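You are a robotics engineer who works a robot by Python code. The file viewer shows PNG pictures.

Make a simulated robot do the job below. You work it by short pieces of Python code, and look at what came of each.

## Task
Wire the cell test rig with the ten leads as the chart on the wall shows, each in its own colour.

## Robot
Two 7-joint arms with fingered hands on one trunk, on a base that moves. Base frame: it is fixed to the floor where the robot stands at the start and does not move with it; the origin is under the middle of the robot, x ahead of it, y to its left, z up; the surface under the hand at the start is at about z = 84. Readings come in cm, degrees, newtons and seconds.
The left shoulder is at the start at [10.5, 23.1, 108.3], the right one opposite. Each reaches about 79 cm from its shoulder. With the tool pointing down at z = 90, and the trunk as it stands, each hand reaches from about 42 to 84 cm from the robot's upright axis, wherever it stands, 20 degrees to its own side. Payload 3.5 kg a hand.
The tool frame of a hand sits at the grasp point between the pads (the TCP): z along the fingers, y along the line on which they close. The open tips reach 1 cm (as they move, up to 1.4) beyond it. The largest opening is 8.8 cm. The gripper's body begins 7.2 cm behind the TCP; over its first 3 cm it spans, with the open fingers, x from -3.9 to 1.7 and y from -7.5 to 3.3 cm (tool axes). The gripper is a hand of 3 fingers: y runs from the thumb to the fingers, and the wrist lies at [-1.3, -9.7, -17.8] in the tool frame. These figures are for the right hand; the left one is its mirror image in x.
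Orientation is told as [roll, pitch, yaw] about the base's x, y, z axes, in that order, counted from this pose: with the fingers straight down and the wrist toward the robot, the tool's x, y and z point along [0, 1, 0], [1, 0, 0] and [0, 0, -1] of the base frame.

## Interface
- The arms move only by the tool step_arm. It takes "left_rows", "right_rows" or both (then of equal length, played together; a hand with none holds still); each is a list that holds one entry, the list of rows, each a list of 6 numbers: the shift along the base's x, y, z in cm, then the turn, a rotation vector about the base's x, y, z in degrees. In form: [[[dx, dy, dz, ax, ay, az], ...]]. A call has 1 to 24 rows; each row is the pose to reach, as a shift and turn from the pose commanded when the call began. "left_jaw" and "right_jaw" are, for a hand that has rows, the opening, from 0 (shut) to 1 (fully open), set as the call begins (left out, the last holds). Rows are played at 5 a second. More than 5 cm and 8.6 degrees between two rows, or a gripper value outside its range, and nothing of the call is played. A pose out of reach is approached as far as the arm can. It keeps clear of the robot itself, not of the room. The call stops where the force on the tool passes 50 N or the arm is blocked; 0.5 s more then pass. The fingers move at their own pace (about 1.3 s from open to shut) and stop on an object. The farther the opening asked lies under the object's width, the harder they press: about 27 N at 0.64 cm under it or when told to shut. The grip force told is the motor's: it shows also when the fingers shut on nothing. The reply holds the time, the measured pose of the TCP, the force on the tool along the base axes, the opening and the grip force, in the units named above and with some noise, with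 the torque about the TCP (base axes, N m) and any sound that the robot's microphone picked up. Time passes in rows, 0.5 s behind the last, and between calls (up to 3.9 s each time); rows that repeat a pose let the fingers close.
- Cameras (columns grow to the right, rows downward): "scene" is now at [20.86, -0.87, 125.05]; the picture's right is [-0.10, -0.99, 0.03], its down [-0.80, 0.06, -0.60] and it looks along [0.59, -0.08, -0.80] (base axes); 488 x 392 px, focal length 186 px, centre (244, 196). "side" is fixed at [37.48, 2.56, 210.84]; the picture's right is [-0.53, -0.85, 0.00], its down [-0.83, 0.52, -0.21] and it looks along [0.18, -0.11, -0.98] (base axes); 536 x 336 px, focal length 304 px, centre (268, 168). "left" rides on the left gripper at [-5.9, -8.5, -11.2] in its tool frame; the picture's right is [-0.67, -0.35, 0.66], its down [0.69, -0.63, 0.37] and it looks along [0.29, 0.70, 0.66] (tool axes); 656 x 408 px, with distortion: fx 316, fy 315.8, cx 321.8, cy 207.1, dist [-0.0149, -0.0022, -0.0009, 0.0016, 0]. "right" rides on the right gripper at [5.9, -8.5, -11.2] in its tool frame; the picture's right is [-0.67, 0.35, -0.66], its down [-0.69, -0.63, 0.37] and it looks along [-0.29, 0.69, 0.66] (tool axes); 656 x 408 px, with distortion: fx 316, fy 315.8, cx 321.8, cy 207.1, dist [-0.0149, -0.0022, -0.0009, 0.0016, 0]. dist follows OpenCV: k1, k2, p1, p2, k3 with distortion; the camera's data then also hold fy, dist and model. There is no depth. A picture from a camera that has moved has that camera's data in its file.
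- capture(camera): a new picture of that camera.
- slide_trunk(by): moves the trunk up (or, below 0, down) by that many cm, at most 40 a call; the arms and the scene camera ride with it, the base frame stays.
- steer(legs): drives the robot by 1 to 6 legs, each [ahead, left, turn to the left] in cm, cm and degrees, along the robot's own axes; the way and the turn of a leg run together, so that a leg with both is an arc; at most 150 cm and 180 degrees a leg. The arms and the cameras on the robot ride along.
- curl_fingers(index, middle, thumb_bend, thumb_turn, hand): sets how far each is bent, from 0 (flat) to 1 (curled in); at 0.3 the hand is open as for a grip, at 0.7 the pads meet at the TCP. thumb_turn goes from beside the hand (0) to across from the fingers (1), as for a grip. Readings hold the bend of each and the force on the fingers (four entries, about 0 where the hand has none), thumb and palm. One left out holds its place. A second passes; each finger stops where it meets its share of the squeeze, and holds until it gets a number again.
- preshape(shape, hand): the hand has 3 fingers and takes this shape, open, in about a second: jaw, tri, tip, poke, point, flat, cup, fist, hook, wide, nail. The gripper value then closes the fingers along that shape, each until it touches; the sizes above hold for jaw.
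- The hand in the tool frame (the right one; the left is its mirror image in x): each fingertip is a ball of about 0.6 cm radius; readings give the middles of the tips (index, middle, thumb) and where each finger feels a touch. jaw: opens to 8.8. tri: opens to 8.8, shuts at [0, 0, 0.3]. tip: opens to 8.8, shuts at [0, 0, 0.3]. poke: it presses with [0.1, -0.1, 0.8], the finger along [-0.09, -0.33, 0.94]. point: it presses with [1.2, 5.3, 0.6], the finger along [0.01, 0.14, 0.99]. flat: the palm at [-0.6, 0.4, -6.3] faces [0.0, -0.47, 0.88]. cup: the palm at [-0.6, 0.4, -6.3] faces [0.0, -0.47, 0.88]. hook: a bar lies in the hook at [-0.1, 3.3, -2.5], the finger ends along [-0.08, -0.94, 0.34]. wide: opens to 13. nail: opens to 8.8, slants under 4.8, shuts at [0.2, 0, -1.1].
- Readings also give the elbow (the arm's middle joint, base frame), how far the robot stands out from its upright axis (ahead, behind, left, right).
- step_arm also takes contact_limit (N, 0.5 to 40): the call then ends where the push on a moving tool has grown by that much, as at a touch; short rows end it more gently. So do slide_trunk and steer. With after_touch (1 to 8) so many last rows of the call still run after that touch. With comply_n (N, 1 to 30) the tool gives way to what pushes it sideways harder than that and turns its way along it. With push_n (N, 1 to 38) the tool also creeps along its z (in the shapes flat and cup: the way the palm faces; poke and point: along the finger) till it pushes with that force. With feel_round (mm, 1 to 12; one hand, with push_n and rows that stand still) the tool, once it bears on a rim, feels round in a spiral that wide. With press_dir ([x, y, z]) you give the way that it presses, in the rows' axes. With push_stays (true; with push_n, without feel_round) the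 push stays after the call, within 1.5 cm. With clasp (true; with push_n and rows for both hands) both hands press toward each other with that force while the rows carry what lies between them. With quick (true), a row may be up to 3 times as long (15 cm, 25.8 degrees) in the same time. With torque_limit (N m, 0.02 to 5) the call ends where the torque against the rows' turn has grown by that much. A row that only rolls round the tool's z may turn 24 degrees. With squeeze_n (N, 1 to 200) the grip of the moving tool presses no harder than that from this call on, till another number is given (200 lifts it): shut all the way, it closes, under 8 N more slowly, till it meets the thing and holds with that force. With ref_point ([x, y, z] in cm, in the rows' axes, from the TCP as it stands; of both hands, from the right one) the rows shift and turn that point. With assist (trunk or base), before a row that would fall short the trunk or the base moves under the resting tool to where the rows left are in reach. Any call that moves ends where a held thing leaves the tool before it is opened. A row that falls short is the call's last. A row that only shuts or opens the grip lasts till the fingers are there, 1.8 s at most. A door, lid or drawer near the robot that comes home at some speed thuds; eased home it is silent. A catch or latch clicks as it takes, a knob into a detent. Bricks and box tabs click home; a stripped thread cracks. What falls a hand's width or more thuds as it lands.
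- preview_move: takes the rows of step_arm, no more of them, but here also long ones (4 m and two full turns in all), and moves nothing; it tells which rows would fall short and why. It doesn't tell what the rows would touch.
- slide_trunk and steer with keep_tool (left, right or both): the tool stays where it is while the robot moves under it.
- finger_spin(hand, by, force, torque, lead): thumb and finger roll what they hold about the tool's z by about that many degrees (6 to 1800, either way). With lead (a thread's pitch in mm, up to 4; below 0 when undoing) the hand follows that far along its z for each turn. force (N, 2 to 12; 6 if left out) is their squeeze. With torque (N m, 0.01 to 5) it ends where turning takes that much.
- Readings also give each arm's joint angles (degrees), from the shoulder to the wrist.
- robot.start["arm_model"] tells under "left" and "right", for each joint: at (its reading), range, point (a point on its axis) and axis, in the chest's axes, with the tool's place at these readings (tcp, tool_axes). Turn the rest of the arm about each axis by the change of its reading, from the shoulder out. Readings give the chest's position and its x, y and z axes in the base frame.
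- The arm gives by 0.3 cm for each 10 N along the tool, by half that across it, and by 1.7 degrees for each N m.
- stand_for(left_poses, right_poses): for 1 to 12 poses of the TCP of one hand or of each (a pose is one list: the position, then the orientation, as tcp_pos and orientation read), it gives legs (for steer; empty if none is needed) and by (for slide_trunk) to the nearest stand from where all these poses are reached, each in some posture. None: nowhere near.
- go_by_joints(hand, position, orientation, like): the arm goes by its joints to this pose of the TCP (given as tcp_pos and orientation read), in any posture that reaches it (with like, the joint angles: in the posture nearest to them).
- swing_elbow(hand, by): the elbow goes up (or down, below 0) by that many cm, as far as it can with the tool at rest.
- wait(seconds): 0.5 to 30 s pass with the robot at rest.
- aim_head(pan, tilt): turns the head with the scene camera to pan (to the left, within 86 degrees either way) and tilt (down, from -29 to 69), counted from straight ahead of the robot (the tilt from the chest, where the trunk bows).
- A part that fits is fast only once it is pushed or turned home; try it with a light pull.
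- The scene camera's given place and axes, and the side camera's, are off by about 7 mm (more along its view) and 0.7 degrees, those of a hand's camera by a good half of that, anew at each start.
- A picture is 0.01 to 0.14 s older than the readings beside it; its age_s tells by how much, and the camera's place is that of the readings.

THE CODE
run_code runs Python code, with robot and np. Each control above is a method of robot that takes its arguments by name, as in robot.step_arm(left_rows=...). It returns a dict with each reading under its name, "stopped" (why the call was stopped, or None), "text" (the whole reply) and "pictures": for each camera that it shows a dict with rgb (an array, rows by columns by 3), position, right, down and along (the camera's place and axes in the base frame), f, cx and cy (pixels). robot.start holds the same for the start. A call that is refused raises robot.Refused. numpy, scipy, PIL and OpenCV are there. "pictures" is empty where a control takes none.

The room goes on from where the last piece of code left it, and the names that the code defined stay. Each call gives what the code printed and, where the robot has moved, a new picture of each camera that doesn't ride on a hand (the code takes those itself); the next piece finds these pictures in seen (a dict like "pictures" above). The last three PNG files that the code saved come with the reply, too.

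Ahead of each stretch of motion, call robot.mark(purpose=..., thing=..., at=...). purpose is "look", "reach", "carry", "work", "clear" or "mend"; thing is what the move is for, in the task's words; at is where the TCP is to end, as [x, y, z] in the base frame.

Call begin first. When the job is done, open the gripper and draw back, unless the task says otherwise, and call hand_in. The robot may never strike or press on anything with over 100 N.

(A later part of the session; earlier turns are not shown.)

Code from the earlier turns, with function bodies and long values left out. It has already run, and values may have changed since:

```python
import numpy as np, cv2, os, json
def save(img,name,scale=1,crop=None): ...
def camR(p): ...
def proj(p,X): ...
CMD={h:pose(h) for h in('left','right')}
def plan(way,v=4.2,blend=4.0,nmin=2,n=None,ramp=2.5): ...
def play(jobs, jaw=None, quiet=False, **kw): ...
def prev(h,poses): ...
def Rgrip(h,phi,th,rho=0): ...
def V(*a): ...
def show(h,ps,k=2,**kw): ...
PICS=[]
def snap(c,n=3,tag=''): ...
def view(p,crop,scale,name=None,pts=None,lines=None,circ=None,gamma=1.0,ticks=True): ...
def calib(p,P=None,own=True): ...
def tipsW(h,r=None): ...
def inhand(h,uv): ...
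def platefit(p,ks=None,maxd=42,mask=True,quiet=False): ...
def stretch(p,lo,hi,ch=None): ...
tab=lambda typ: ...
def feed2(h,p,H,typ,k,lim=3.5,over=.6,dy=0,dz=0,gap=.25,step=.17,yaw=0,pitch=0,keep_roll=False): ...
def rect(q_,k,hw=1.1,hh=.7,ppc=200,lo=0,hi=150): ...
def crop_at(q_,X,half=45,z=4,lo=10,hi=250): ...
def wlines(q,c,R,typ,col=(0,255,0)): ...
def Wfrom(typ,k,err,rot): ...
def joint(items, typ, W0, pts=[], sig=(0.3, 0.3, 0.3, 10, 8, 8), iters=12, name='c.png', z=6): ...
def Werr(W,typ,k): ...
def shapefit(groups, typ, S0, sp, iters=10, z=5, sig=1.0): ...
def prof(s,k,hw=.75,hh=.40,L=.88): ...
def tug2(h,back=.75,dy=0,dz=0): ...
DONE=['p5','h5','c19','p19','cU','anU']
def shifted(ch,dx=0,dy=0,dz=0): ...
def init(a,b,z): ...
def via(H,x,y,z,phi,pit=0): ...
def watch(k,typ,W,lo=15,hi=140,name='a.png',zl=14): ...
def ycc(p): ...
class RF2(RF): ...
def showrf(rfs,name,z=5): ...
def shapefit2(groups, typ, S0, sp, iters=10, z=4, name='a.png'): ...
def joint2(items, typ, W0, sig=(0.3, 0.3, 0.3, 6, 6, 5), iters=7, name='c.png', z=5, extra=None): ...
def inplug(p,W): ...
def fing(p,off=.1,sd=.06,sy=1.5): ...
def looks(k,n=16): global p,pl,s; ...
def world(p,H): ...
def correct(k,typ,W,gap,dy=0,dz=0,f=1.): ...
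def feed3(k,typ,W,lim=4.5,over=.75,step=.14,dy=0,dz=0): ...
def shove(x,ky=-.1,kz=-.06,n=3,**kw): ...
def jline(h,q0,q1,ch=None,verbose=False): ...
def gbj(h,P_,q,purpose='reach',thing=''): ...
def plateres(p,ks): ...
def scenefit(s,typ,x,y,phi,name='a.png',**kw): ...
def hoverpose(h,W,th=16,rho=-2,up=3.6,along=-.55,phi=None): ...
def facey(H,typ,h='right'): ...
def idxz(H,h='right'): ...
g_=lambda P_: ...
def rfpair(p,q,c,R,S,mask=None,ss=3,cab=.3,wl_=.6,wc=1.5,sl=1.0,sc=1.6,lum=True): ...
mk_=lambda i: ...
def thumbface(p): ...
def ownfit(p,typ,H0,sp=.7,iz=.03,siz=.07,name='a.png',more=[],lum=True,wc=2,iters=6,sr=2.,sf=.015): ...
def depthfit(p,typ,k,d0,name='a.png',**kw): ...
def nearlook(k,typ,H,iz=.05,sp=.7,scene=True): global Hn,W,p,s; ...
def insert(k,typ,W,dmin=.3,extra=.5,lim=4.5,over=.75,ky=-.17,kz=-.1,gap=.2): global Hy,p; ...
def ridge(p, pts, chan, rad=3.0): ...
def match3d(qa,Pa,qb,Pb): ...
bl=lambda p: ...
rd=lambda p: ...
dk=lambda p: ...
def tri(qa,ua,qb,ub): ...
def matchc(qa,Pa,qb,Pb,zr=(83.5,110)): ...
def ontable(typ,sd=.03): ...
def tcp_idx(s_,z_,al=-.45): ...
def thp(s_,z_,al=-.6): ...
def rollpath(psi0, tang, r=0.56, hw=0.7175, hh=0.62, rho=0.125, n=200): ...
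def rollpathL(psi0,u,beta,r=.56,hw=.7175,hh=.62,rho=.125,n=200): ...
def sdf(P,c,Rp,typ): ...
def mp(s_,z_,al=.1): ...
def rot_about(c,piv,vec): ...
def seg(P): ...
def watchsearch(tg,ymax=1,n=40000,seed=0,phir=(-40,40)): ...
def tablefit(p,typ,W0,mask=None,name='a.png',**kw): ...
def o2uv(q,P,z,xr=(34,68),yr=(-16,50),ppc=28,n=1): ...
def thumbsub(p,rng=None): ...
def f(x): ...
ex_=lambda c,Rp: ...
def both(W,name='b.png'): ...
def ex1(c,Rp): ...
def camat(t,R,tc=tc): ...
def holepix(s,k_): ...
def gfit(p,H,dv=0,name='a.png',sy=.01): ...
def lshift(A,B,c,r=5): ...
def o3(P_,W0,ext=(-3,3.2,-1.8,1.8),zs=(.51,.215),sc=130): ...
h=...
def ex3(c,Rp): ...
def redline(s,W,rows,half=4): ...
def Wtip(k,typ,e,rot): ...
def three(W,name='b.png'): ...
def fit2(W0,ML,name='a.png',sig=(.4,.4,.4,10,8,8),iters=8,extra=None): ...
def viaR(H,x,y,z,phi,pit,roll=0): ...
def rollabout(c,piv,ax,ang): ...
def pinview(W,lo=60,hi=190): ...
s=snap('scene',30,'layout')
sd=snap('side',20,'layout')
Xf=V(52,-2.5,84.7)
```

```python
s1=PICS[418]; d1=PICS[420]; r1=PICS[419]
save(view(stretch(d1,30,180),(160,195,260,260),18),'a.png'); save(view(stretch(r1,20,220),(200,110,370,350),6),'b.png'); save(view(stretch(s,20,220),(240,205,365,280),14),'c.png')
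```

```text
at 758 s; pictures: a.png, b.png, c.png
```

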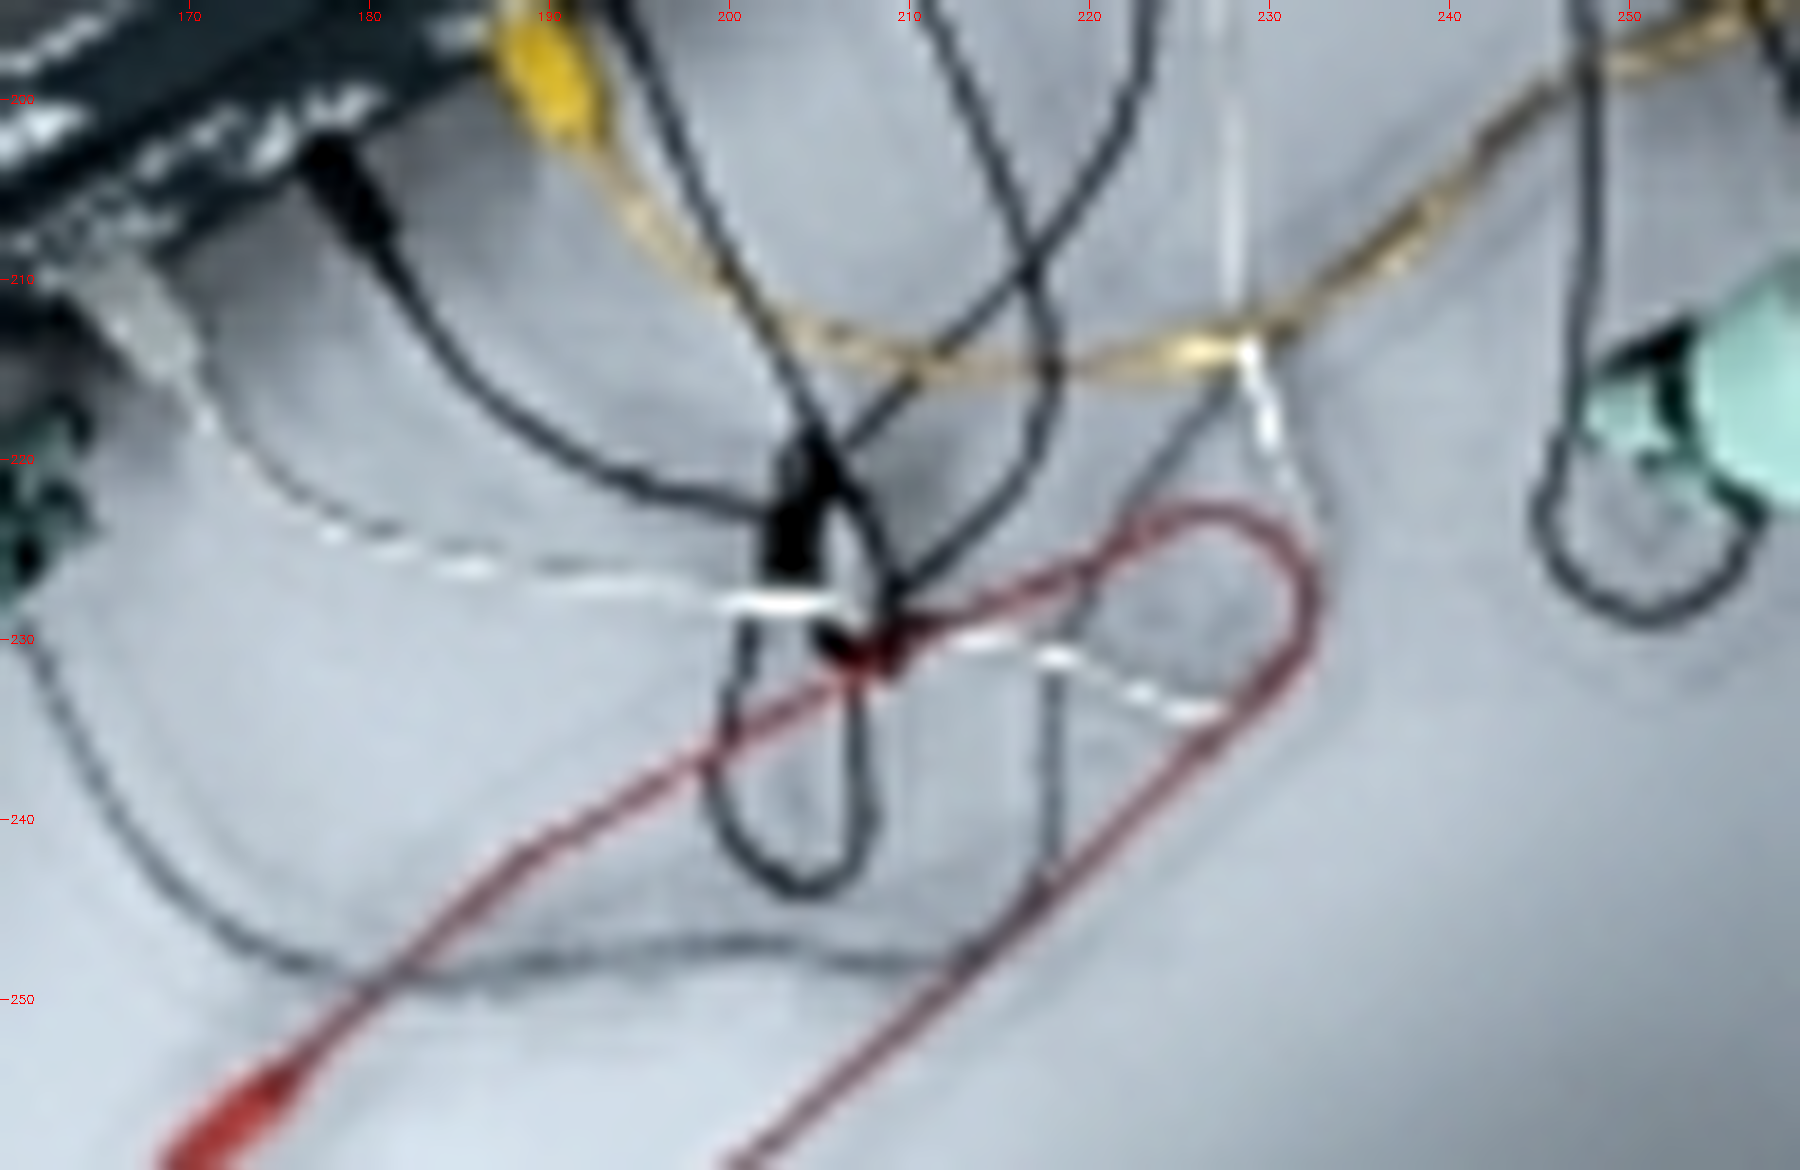

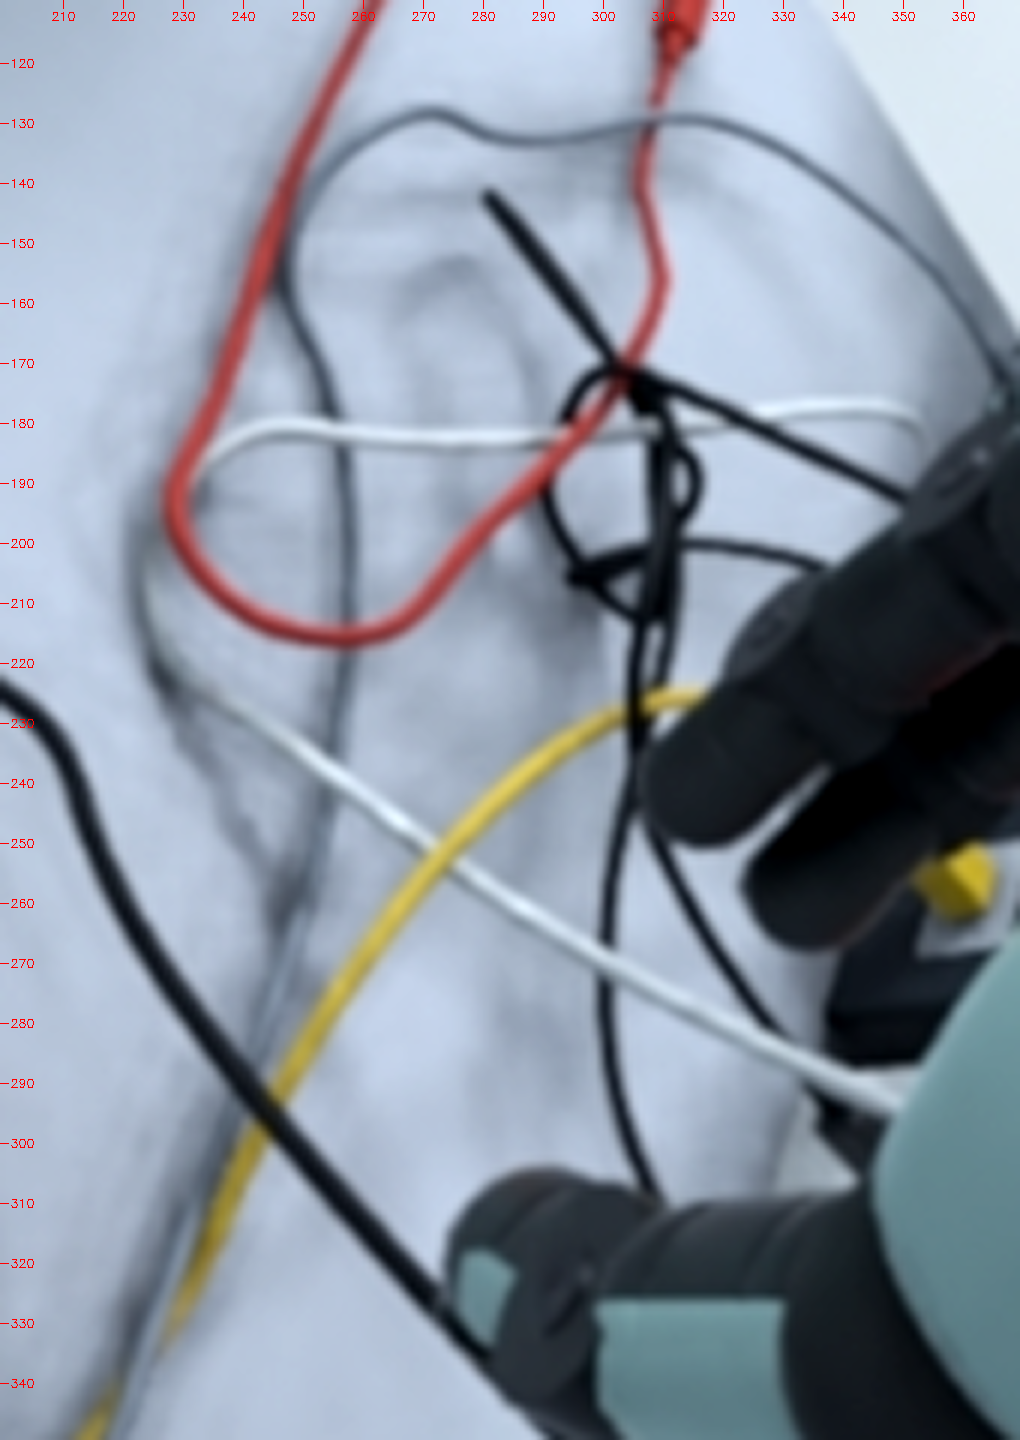

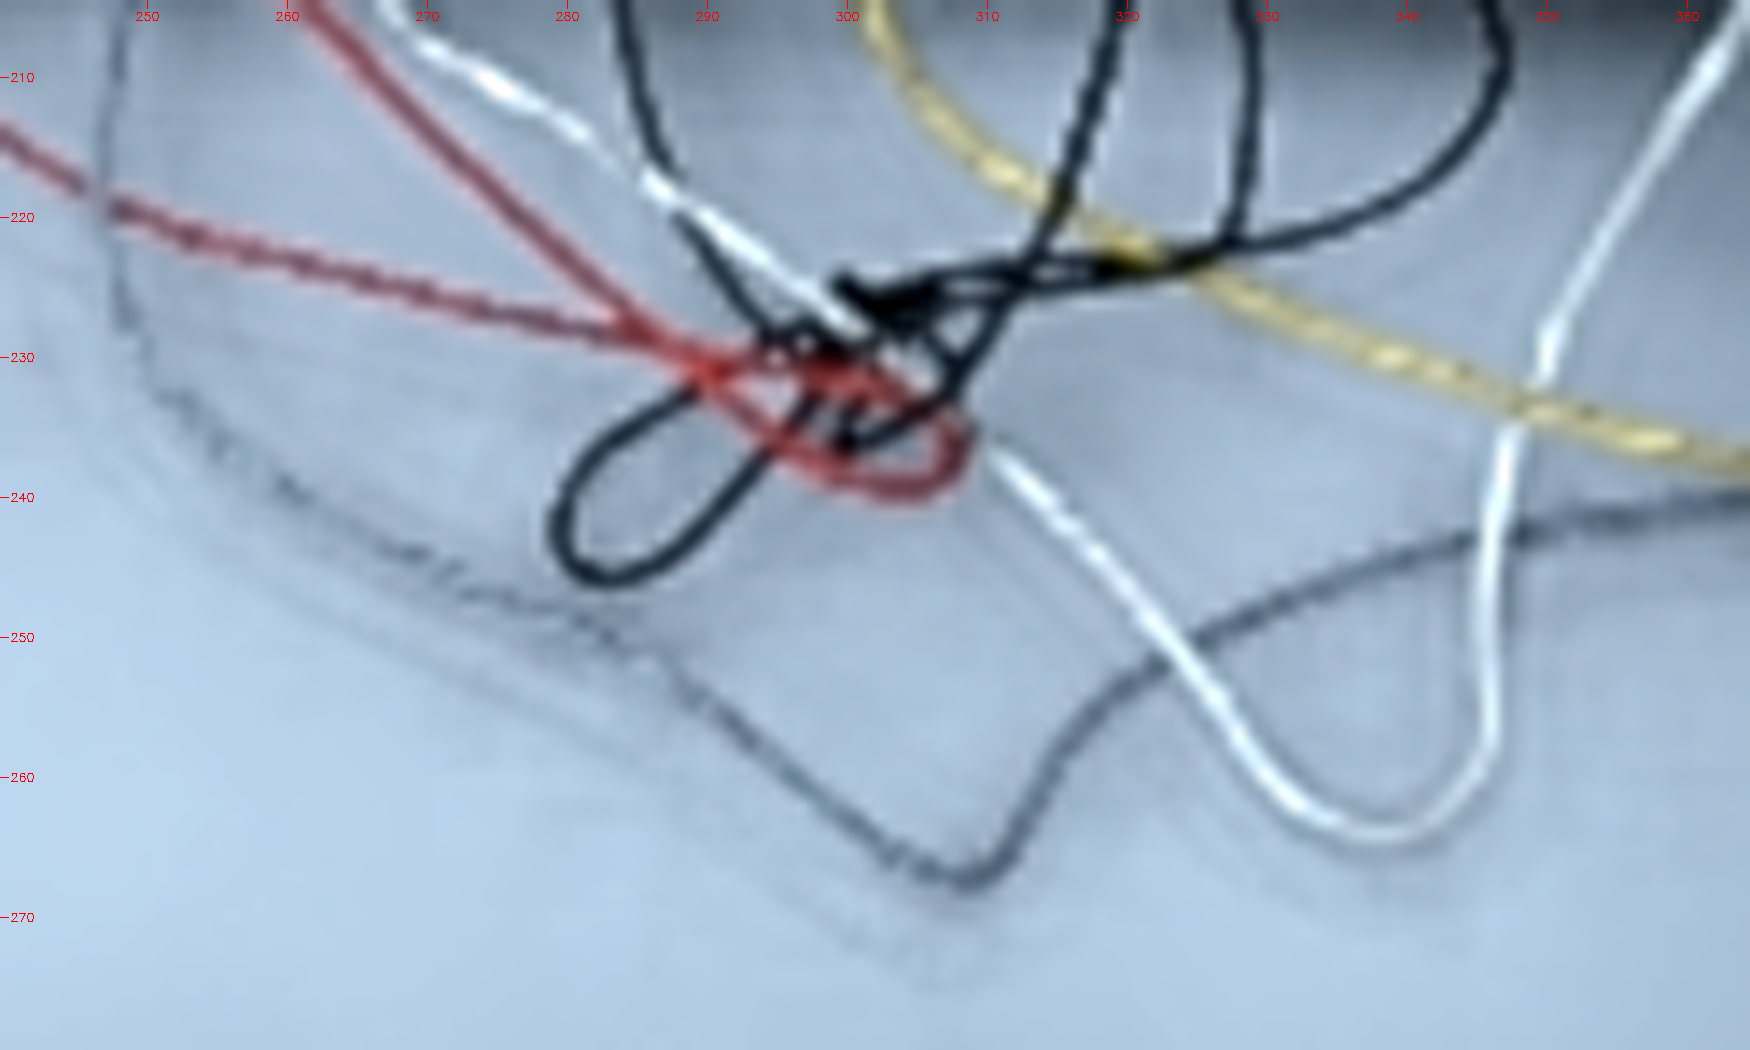

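```python
def dens(P,n=8):
    P=np.array(P,float); return np.concatenate([np.linspace(a,b,n,endpoint=False) for a,b in zip(P,P[1:])]+[P[-1:]])
qs=calib(s); qr=calib(r1); qd=calib(sd); qd1=calib(d1)
gS=[(262,240),(272,245),(281,248.5),(289,253.5),(296,259.5),(303,265),(309,267.3),(312,264.5),(315,258.5),(320,253),(330,247.5),(340,244),(350,242),(360,240.5),(372,239.3)]
gR=[(330,133),(313,129),(300,131),(288,133),(280,131),(271,128),(262,132),(252,141),(247,152),(249,162),(253,171),(256.5,183),(257.5,205),(256.5,228),(252,255),(245,278),(237,300),(228,322),(220,345),(212,367)]
gD=[(163,236),(168,240),(175,244.5),(185,245),(197,244.7),(204,246.5),(210,248),(215,246),(218,241),(218,232),(221,224),(227,217),(236,208),(245,200)]
print('grey  scene-right',*zip(gS,matchc(qs,gS,qr,dens(gR))),sep='\n')
print('grey  scene-side',*zip(gS,matchc(qs,gS,qd,dens(gD))),sep='\n')
wS=[(311,237),(318,245),(324,251),(330,260),(338,264),(344,261),(346,254),(346.3,243),(349,234),(352,224)]
wR=[(300,182),(275,182.5),(256,181.5),(246,180.5),(236,184),(230,189),(223,200),(222.5,212),(226,222),(240,228),(256,239),(273,252),(300,269),(330,284)]
print('white',*zip(wS,matchc(qs,wS,qr,dens(wR))),sep='\n')
rS=[(262,205),(274,218),(286,229.5),(295,236.5),(304,239.5),(308,236)]; rD=[(150,236.5),(165,238.3),(180,240),(195,240.5),(202,241),(205.5,239.5),(207.3,235)]
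print('red',*zip(rS,matchc(qs,rS,qd,dens(rD))),sep='\n')
bS=[(288,232.5),(281,238),(279.3,242.5),(283,246),(289,243),(294,237)]; bD=[(194.5,233),(194,238),(195,241),(197.5,242.3),(199.7,240),(200.7,234)]
print('black',*zip(bS,matchc(qs,bS,qd,dens(bD))),sep='\n')
```

```text
grey  scene-right
((262, 240), [[49.3, 32.9, 86.6]])
((272, 245), [[47.9, 30.5, 86.8]])
((281, 248.5), [[46.8, 28.4, 87.0]])
((289, 253.5), [[45.7, 26.5, 86.8]])
((296, 259.5), [[44.2, 25.1, 86.8]])
((303, 265), [[43.3, 23.5, 86.1]])
((309, 267.3), [])
((312, 264.5), [[42.9, 21.8, 87.4], [44.7, 20.7, 84.1]])
((315, 258.5), [[43.2, 21.6, 89.4], [46.3, 19.7, 84.2]])
((320, 253), [[43.7, 20.7, 90.9], [47.9, 18.1, 84.2]])
((330, 247.5), [[43.7, 19.3, 93.1], [49.5, 15.2, 84.4]])
((340, 244), [[43.5, 17.9, 94.9], [50.5, 12.5, 84.7]])
((350, 242), [[43.1, 16.6, 96.2], [50.8, 10.0, 85.4]])
((360, 240.5), [[42.8, 15.3, 97.3], [51.9, 6.9, 84.8]])
((372, 239.3), [[42.3, 13.8, 98.5]])
grey  scene-side
((262, 240), [[50.2, 32.9, 85.4]])
((272, 245), [[48.6, 30.3, 85.6]])
((281, 248.5), [[47.4, 28.2, 86.2]])
((289, 253.5), [[45.7, 26.5, 86.8]])
((296, 259.5), [[44.3, 25.1, 86.8]])
((303, 265), [[43.4, 23.4, 85.9]])
((309, 267.3), [[44.2, 21.4, 83.5]])
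((312, 264.5), [[44.3, 21.0, 84.9], [44.8, 20.6, 83.9]])
((315, 258.5), [[43.5, 21.4, 89.0], [46.1, 19.8, 84.5]])
((320, 253), [[43.4, 21.0, 91.4], [45.8, 19.4, 87.5]])
((330, 247.5), [])
((340, 244), [[51.0, 12.1, 84.0]])
((350, 242), [[51.7, 9.3, 84.2]])
((360, 240.5), [[52.3, 6.5, 84.3]])
((372, 239.3), [[52.9, 3.1, 84.2]])
white
((311, 237), [[50.0, 20.7, 87.9]])
((318, 245), [[48.3, 19.2, 87.0]])
((324, 251), [[47.0, 17.9, 86.6]])
((330, 260), [[45.3, 16.6, 85.5]])
((338, 264), [[44.7, 14.8, 84.9]])
((344, 261), [[44.3, 14.3, 87.2], [46.2, 12.6, 83.9]])
((346, 254), [[44.9, 14.3, 89.2], [47.6, 11.9, 84.9]])
((346.3, 243), [[46.1, 14.7, 91.6], [49.8, 11.6, 86.3]])
((349, 234), [[51.6, 10.9, 87.8]])
((352, 224), [[53.3, 10.2, 89.7]])
red
((262, 205), [[53.4, 33.4, 95.2]])
((274, 218), [[51.1, 30.4, 93.2]])
((286, 229.5), [[49.1, 27.5, 91.6]])
((295, 236.5), [[47.7, 25.5, 91.0]])
((304, 239.5), [[47.2, 23.5, 90.6]])
((308, 236), [[47.7, 22.6, 91.3]])
black
((288, 232.5), [[48.5, 27.1, 91.3]])
((281, 238), [])
((279.3, 242.5), [[49.7, 28.4, 85.3]])
((283, 246), [[48.2, 27.6, 86.1]])
((289, 243), [[48.6, 26.2, 86.9]])
((294, 237), [[50.0, 24.9, 87.5]])
at 758 s; pictures: none, as the robot has not moved
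```

```python
c=CMD['right']; Rh=Rgrip('right',45,28,15); cab=V(44.7,25.6,86.8); g=cab+Rh[:,2]*.95; print('TCP',g,'open tips',[(g+Rh@V(*t_)).round(1) for t_ in((.5,1.9,.3),(-.9,1.9,.3),(0,-2,.3))])
ps=[c,c]+plan([c,(c[0]+V(-1.8,0,4),c[1]),(V(48,36,105),Rgrip('right',20,20,5)),(g+V(-2.5,-1,8),Rh),(g-Rh[:,2]*3,Rh),(g,Rh)],blend=4,v=4); show('right',ps,k=3); rr=prev('right',ps)
pull=plan([(g,Rh),(V(41,37,86.8),Rgrip('right',45,22,12)),(V(38,47.5,87),Rgrip('right',48,15,8)),(V(28.5,46.5,86.5),Rgrip('right',48,8,4))],blend=5,v=2.5)
rr=prev('right',ps[2::3]+pull[::2]+[pull[-1]]); show('right',ps+pull,k=4)
# clearance of the thumb side from the red loop
redp=np.array([[51.1,30.4,93.2],[49.1,27.5,91.6],[47.7,25.5,91],[47.2,23.5,90.6],[47.7,22.6,91.3],[48.2,27.6,86.1]]); print(((redp-g)@Rh).round(1))
```

```text
TCP [45.17 25.76 85.99] open tips [array([43.8, 26.8, 85. ]), array([44.5, 27.7, 85.7]), array([46.7, 24.4, 86.3])]
[ 64.1  40.9 101. ] [116.  33. -82.  58. -74.  64. 113.] 0.0 el [ 40.  10. 115.] wr [ 61.  30. 118.]
[ 62.8  40.8 103.7] [117.  35. -78.  61. -79.  67. 116.] 0.0 el [ 40.   9. 116.] wr [ 59.  30. 121.]
[ 52.5  37.5 105. ] [117.  50. -74.  92. -82.  69. 119.] 0.0 el [ 38.   2. 118.] wr [ 50.  28. 123.]
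[ 45.8  31.3 100.4] [109.  63. -71. 115. -84.  68. 106.] 0.0 el [ 35.  -5. 116.] wr [ 44.  22. 118.]
[43.  24.9 92.2] [ 95.  74. -71. 128. -88.  64.  86.] 0.0 el [ 31. -11. 112.] wr [ 42.  16. 110.]
[45.2 25.8 86. ] [ 89.  68. -75. 122. -95.  59.  85.] 0.0 el [ 33.  -9. 108.] wr [ 44.  17. 104.]
16 rows; max step 3.82 6.71 6.71
every row is in reach
right fingertips at the last pose, as now bent (base frame): [[44.3, 25.7, 85.2], [45.1, 26.9, 86.0], [45.7, 25.1, 86.1]]
every row is in reach
right fingertips at the last pose, as now bent (base frame): [[27.4, 46.4, 86.0], [28.4, 47.6, 86.3], [29.0, 45.8, 86.4]]
[ 62.8  40.8 103.7] [117.  35. -78.  61. -79.  67. 116.] 0.0 el [ 40.   9. 116.] wr [ 59.  30. 121.]
[ 49.   36.2 104.9] [117.  54. -72. 101. -83.  70. 118.] 0.0 el [ 37.   0. 118.] wr [ 47.  27. 123.]
[43.4 26.3 95.5] [100.  72. -70. 125. -85.  66.  91.] 0.0 el [ 32. -10. 114.] wr [ 42.  17. 114.]
[45.2 25.8 86. ] [ 89.  68. -75. 122. -95.  59.  85.] 0.0 el [ 33.  -9. 108.] wr [ 44.  17. 104.]
[42.9 31.9 86.4] [ 94.  57. -77. 121. -99.  60.  99.] 0.0 el [ 37.  -4. 108.] wr [ 42.  24. 105.]
[39.9 40.8 86.9] [101.  40. -79. 113. -99.  62. 110.] 0.0 el [ 40.   4. 109.] wr [ 41.  33. 106.]
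[34.9 47.2 86.8] [105.  27. -80. 106. -93.  61. 116.] 0.0 el [ 41.  12. 109.] wr [ 39.  40. 105.]
[28.5 46.5 86.5] [105.  25. -80. 114. -95.  60. 129.] 0.0 el [ 41.  12. 108.] wr [ 34.  40. 105.]
32 rows; max step 3.82 6.71 6.71
[[-9.8 -2.7 -2.4]
 [-5.9 -2.9 -2.5]
 [-3.4 -3.2 -3.1]
 [-1.6 -4.1 -3.3]
 [-1.5 -5.3 -3.8]
 [-3.  -0.8  1.7]]
at 758 s; pictures: scene, side
```

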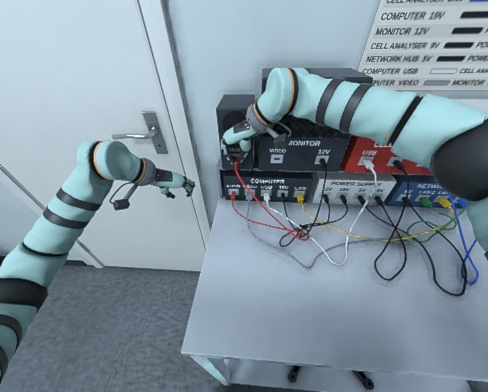

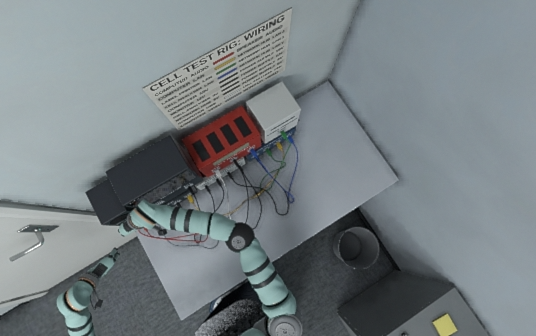

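```python
h='right'; c=CMD[h]; Rh=Rgrip(h,47,33,15); cab=V(44.15,25.0,86.7); g=cab+Rh[:,2]*.85; print('TCP',g,((redp-g)@Rh).round(1).tolist())
ps=[c,c]+plan([c,(c[0]+V(-1.8,0,4),c[1]),(V(48,36,105),Rgrip(h,20,22,5)),(g+V(-3.3,-1.2,8),Rh),(g-Rh[:,2]*3,Rh)],blend=4,v=4); rr=prev(h,ps)
if 'short' not in rr['text']:
    robot.mark(purpose='reach',thing='grey lead, by its cable (its plug lies under other leads)',at=[round(float(x),1) for x in g])
    r=play({h:ps},jaw={h:.3})
    p=snap(h,14,'grey cable'); s=snap('scene',16,'grey cable'); platefit(s,maxd=90,mask=False,quiet=True); q=calib(p)
    gl=np.array([[47.9,30.5,86.8],[46.8,28.4,87],[45.7,26.5,86.8],[44.2,25.1,86.8],[43.3,23.5,86],[43.6,21.6,84.8],[44.7,20.7,84.4],[46.3,19.7,84.4]]); U=proj(q,gl)
    save(view(stretch(p,10,220),(100,120,460,408),5,lines=[(U[i],U[i+1],(0,255,0)) for i in range(len(U)-1)]),'a.png')
```

```text
TCP [44.6  25.21 86.01] [[-10.5, -3.0, -1.1], [-6.7, -3.1, -1.6], [-4.3, -3.3, -2.3], [-2.4, -4.2, -2.8], [-2.4, -5.3, -3.3], [-3.4, -1.0, 2.4]]
every row is in reach
right fingertips at the last pose, as now bent (base frame): [[42.2, 24.4, 87.6], [42.9, 25.6, 88.5], [43.6, 23.8, 88.6]]
right tcp [42.84, 24.42, 88.63] [-32.7, 14.5, 136.9] F [0.9, -0.3, 0.3] M [-0.01, 0.0, 0.0] w 2.73 g 0.0 ff [0.0, 0.0, 0.0, 0.0, 0.1, 0.0]
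   q [100.8, 76.9, -87.6, 129.8, -83.1, 47.0, 81.0] elbow [30.01, -11.13, 113.97] tips [[0.47, 1.93, 0.29], [-0.89, 1.9, 0.3], [-0.01, -1.96, 0.21]]
   stopped: None | clock: 763.5 | right joints allow a turn about the tool's z of: [30.0, -170.0]
at 764 s; pictures: scene, side, a.png
```

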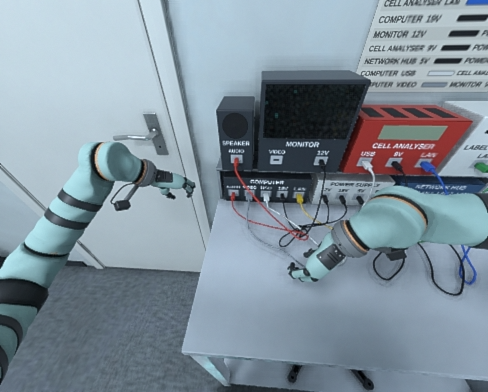

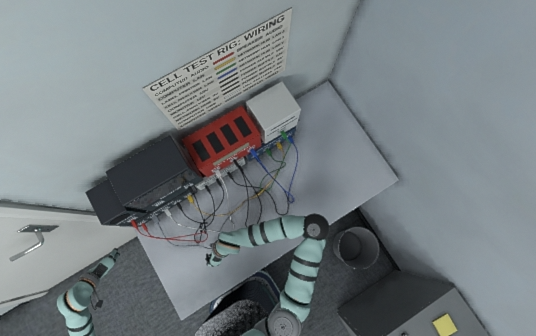

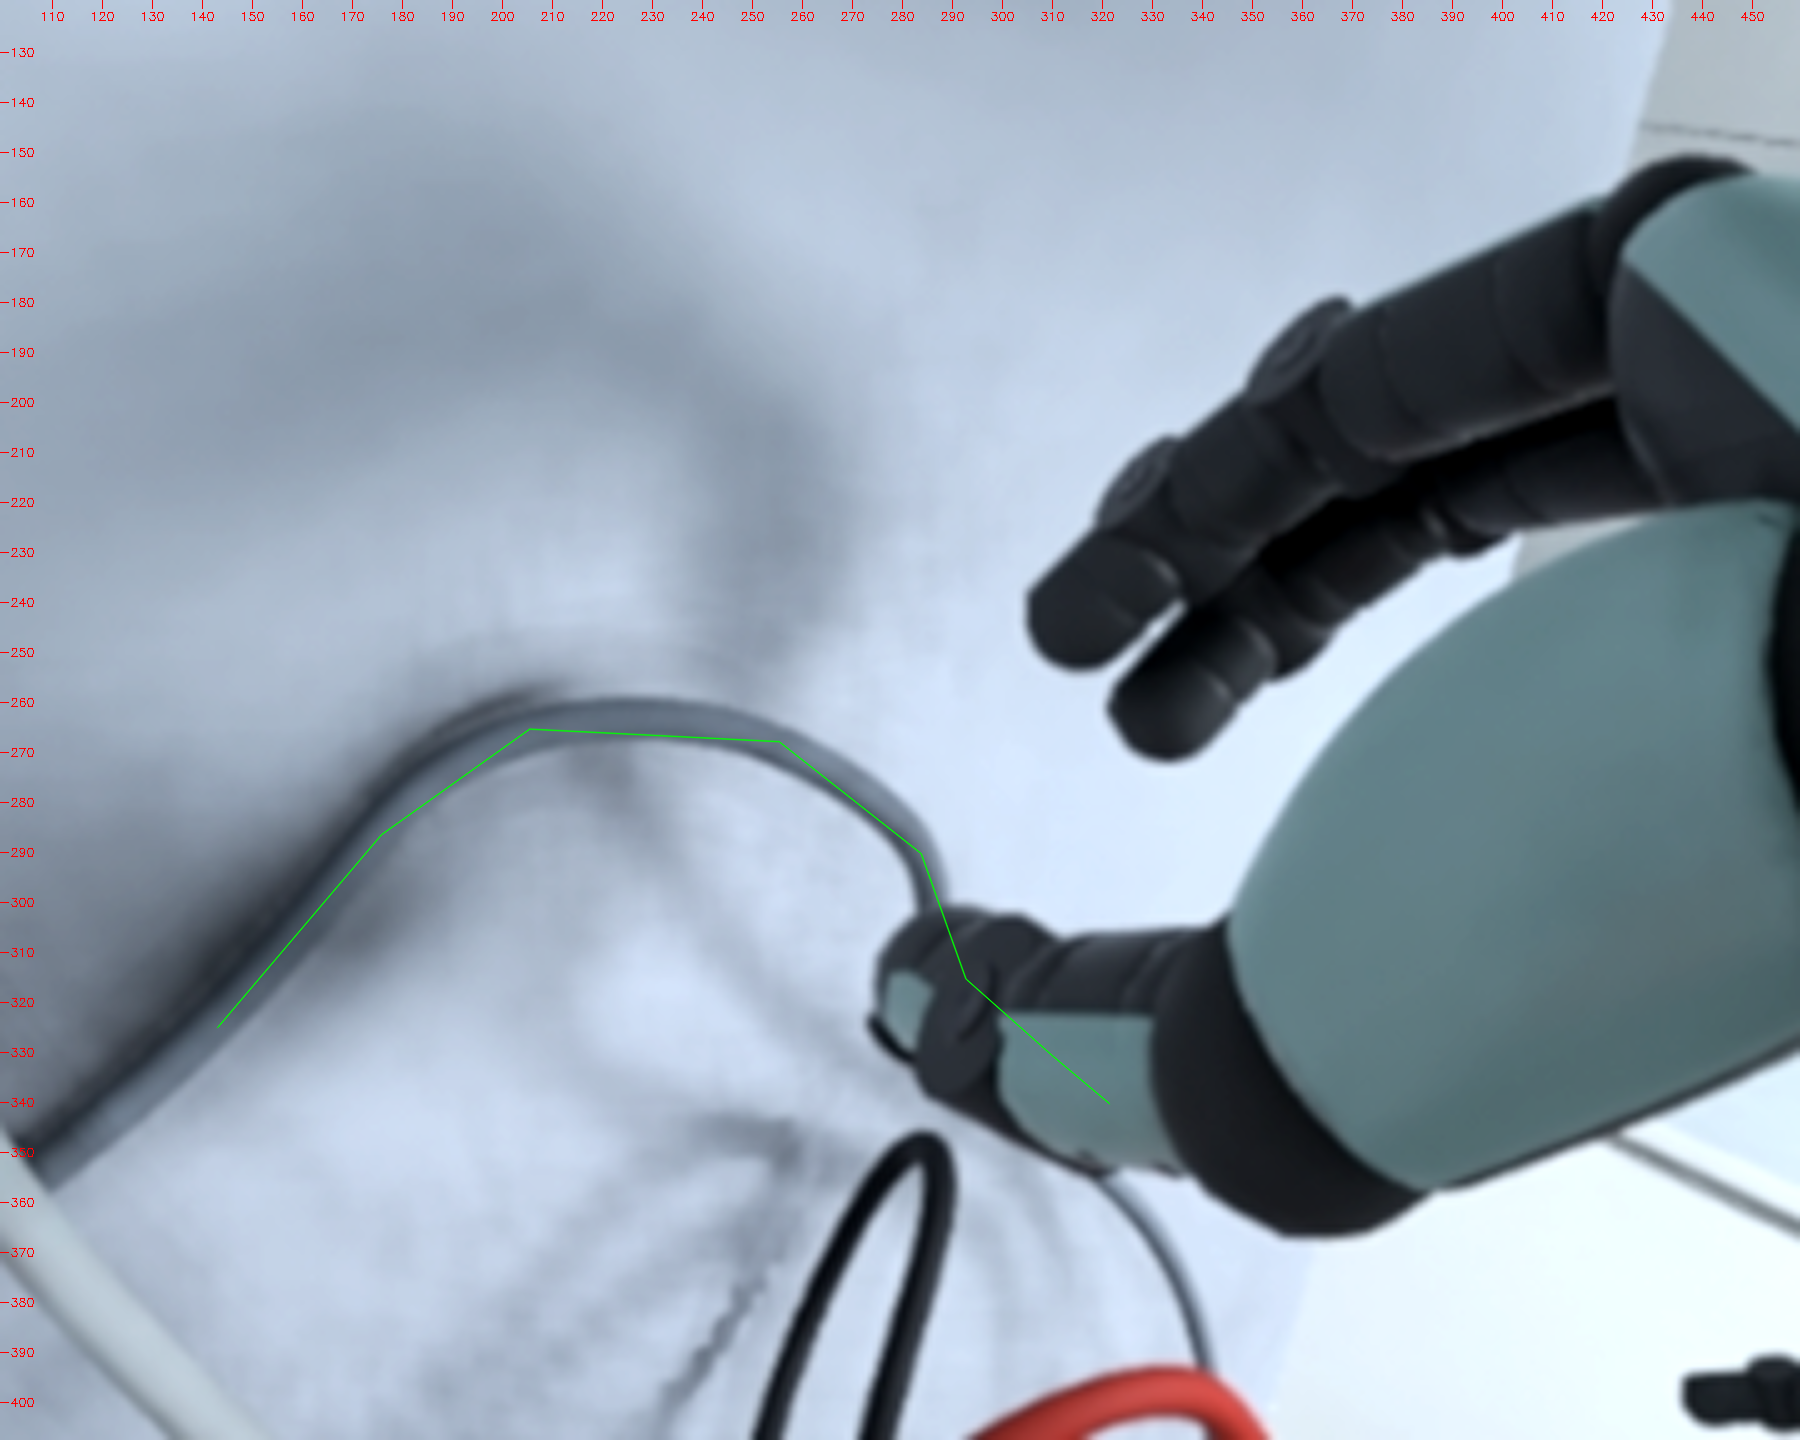

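```python
g2=g+Rh[:,2]*.1
r=play({h:plan([CMD[h],(g2,Rh)],v=1.2,ramp=1.5)},quiet=True); print(r['right_wrist_force'],tipsW(h))
r=play({h:[CMD[h]]*2},jaw={h:0},squeeze_n=10); print(r.get('right_touch'))
p=snap(h,10,'grey cable'); s=snap('scene',16,'grey cable'); platefit(s,maxd=90,mask=False,quiet=True)
save(view(stretch(p,10,220),(160,180,420,408),7),'a.png'); save(view(stretch(s,20,220),(240,205,365,300),14),'b.png')
```

```text
[1.2, 0.2, 0.4] [[43.   26.29 84.94]
 [43.68 27.23 85.66]
 [45.94 24.03 86.23]]
right tcp [44.46, 25.25, 85.87] [-32.7, 14.5, 136.9] F [0.3, 0.8, 0.0] M [-0.01, 0.02, 0.02] w 0.01 g 7.5 ff [0.0, 0.0, 0.0, 0.0, 0.0, 0.0]
   q [98.2, 72.7, -88.9, 125.5, -85.0, 45.0, 80.4] elbow [31.64, -10.05, 112.24] tips [[0.64, 0.15, 0.45], [-0.89, 0.04, 0.39], [0.03, -0.47, 0.43]]
   stopped: None | clock: 766.7 | right joints allow a turn about the tool's z of: [30.0, -180.0]
None
at 767 s; pictures: scene, side, a.png, b.png
```

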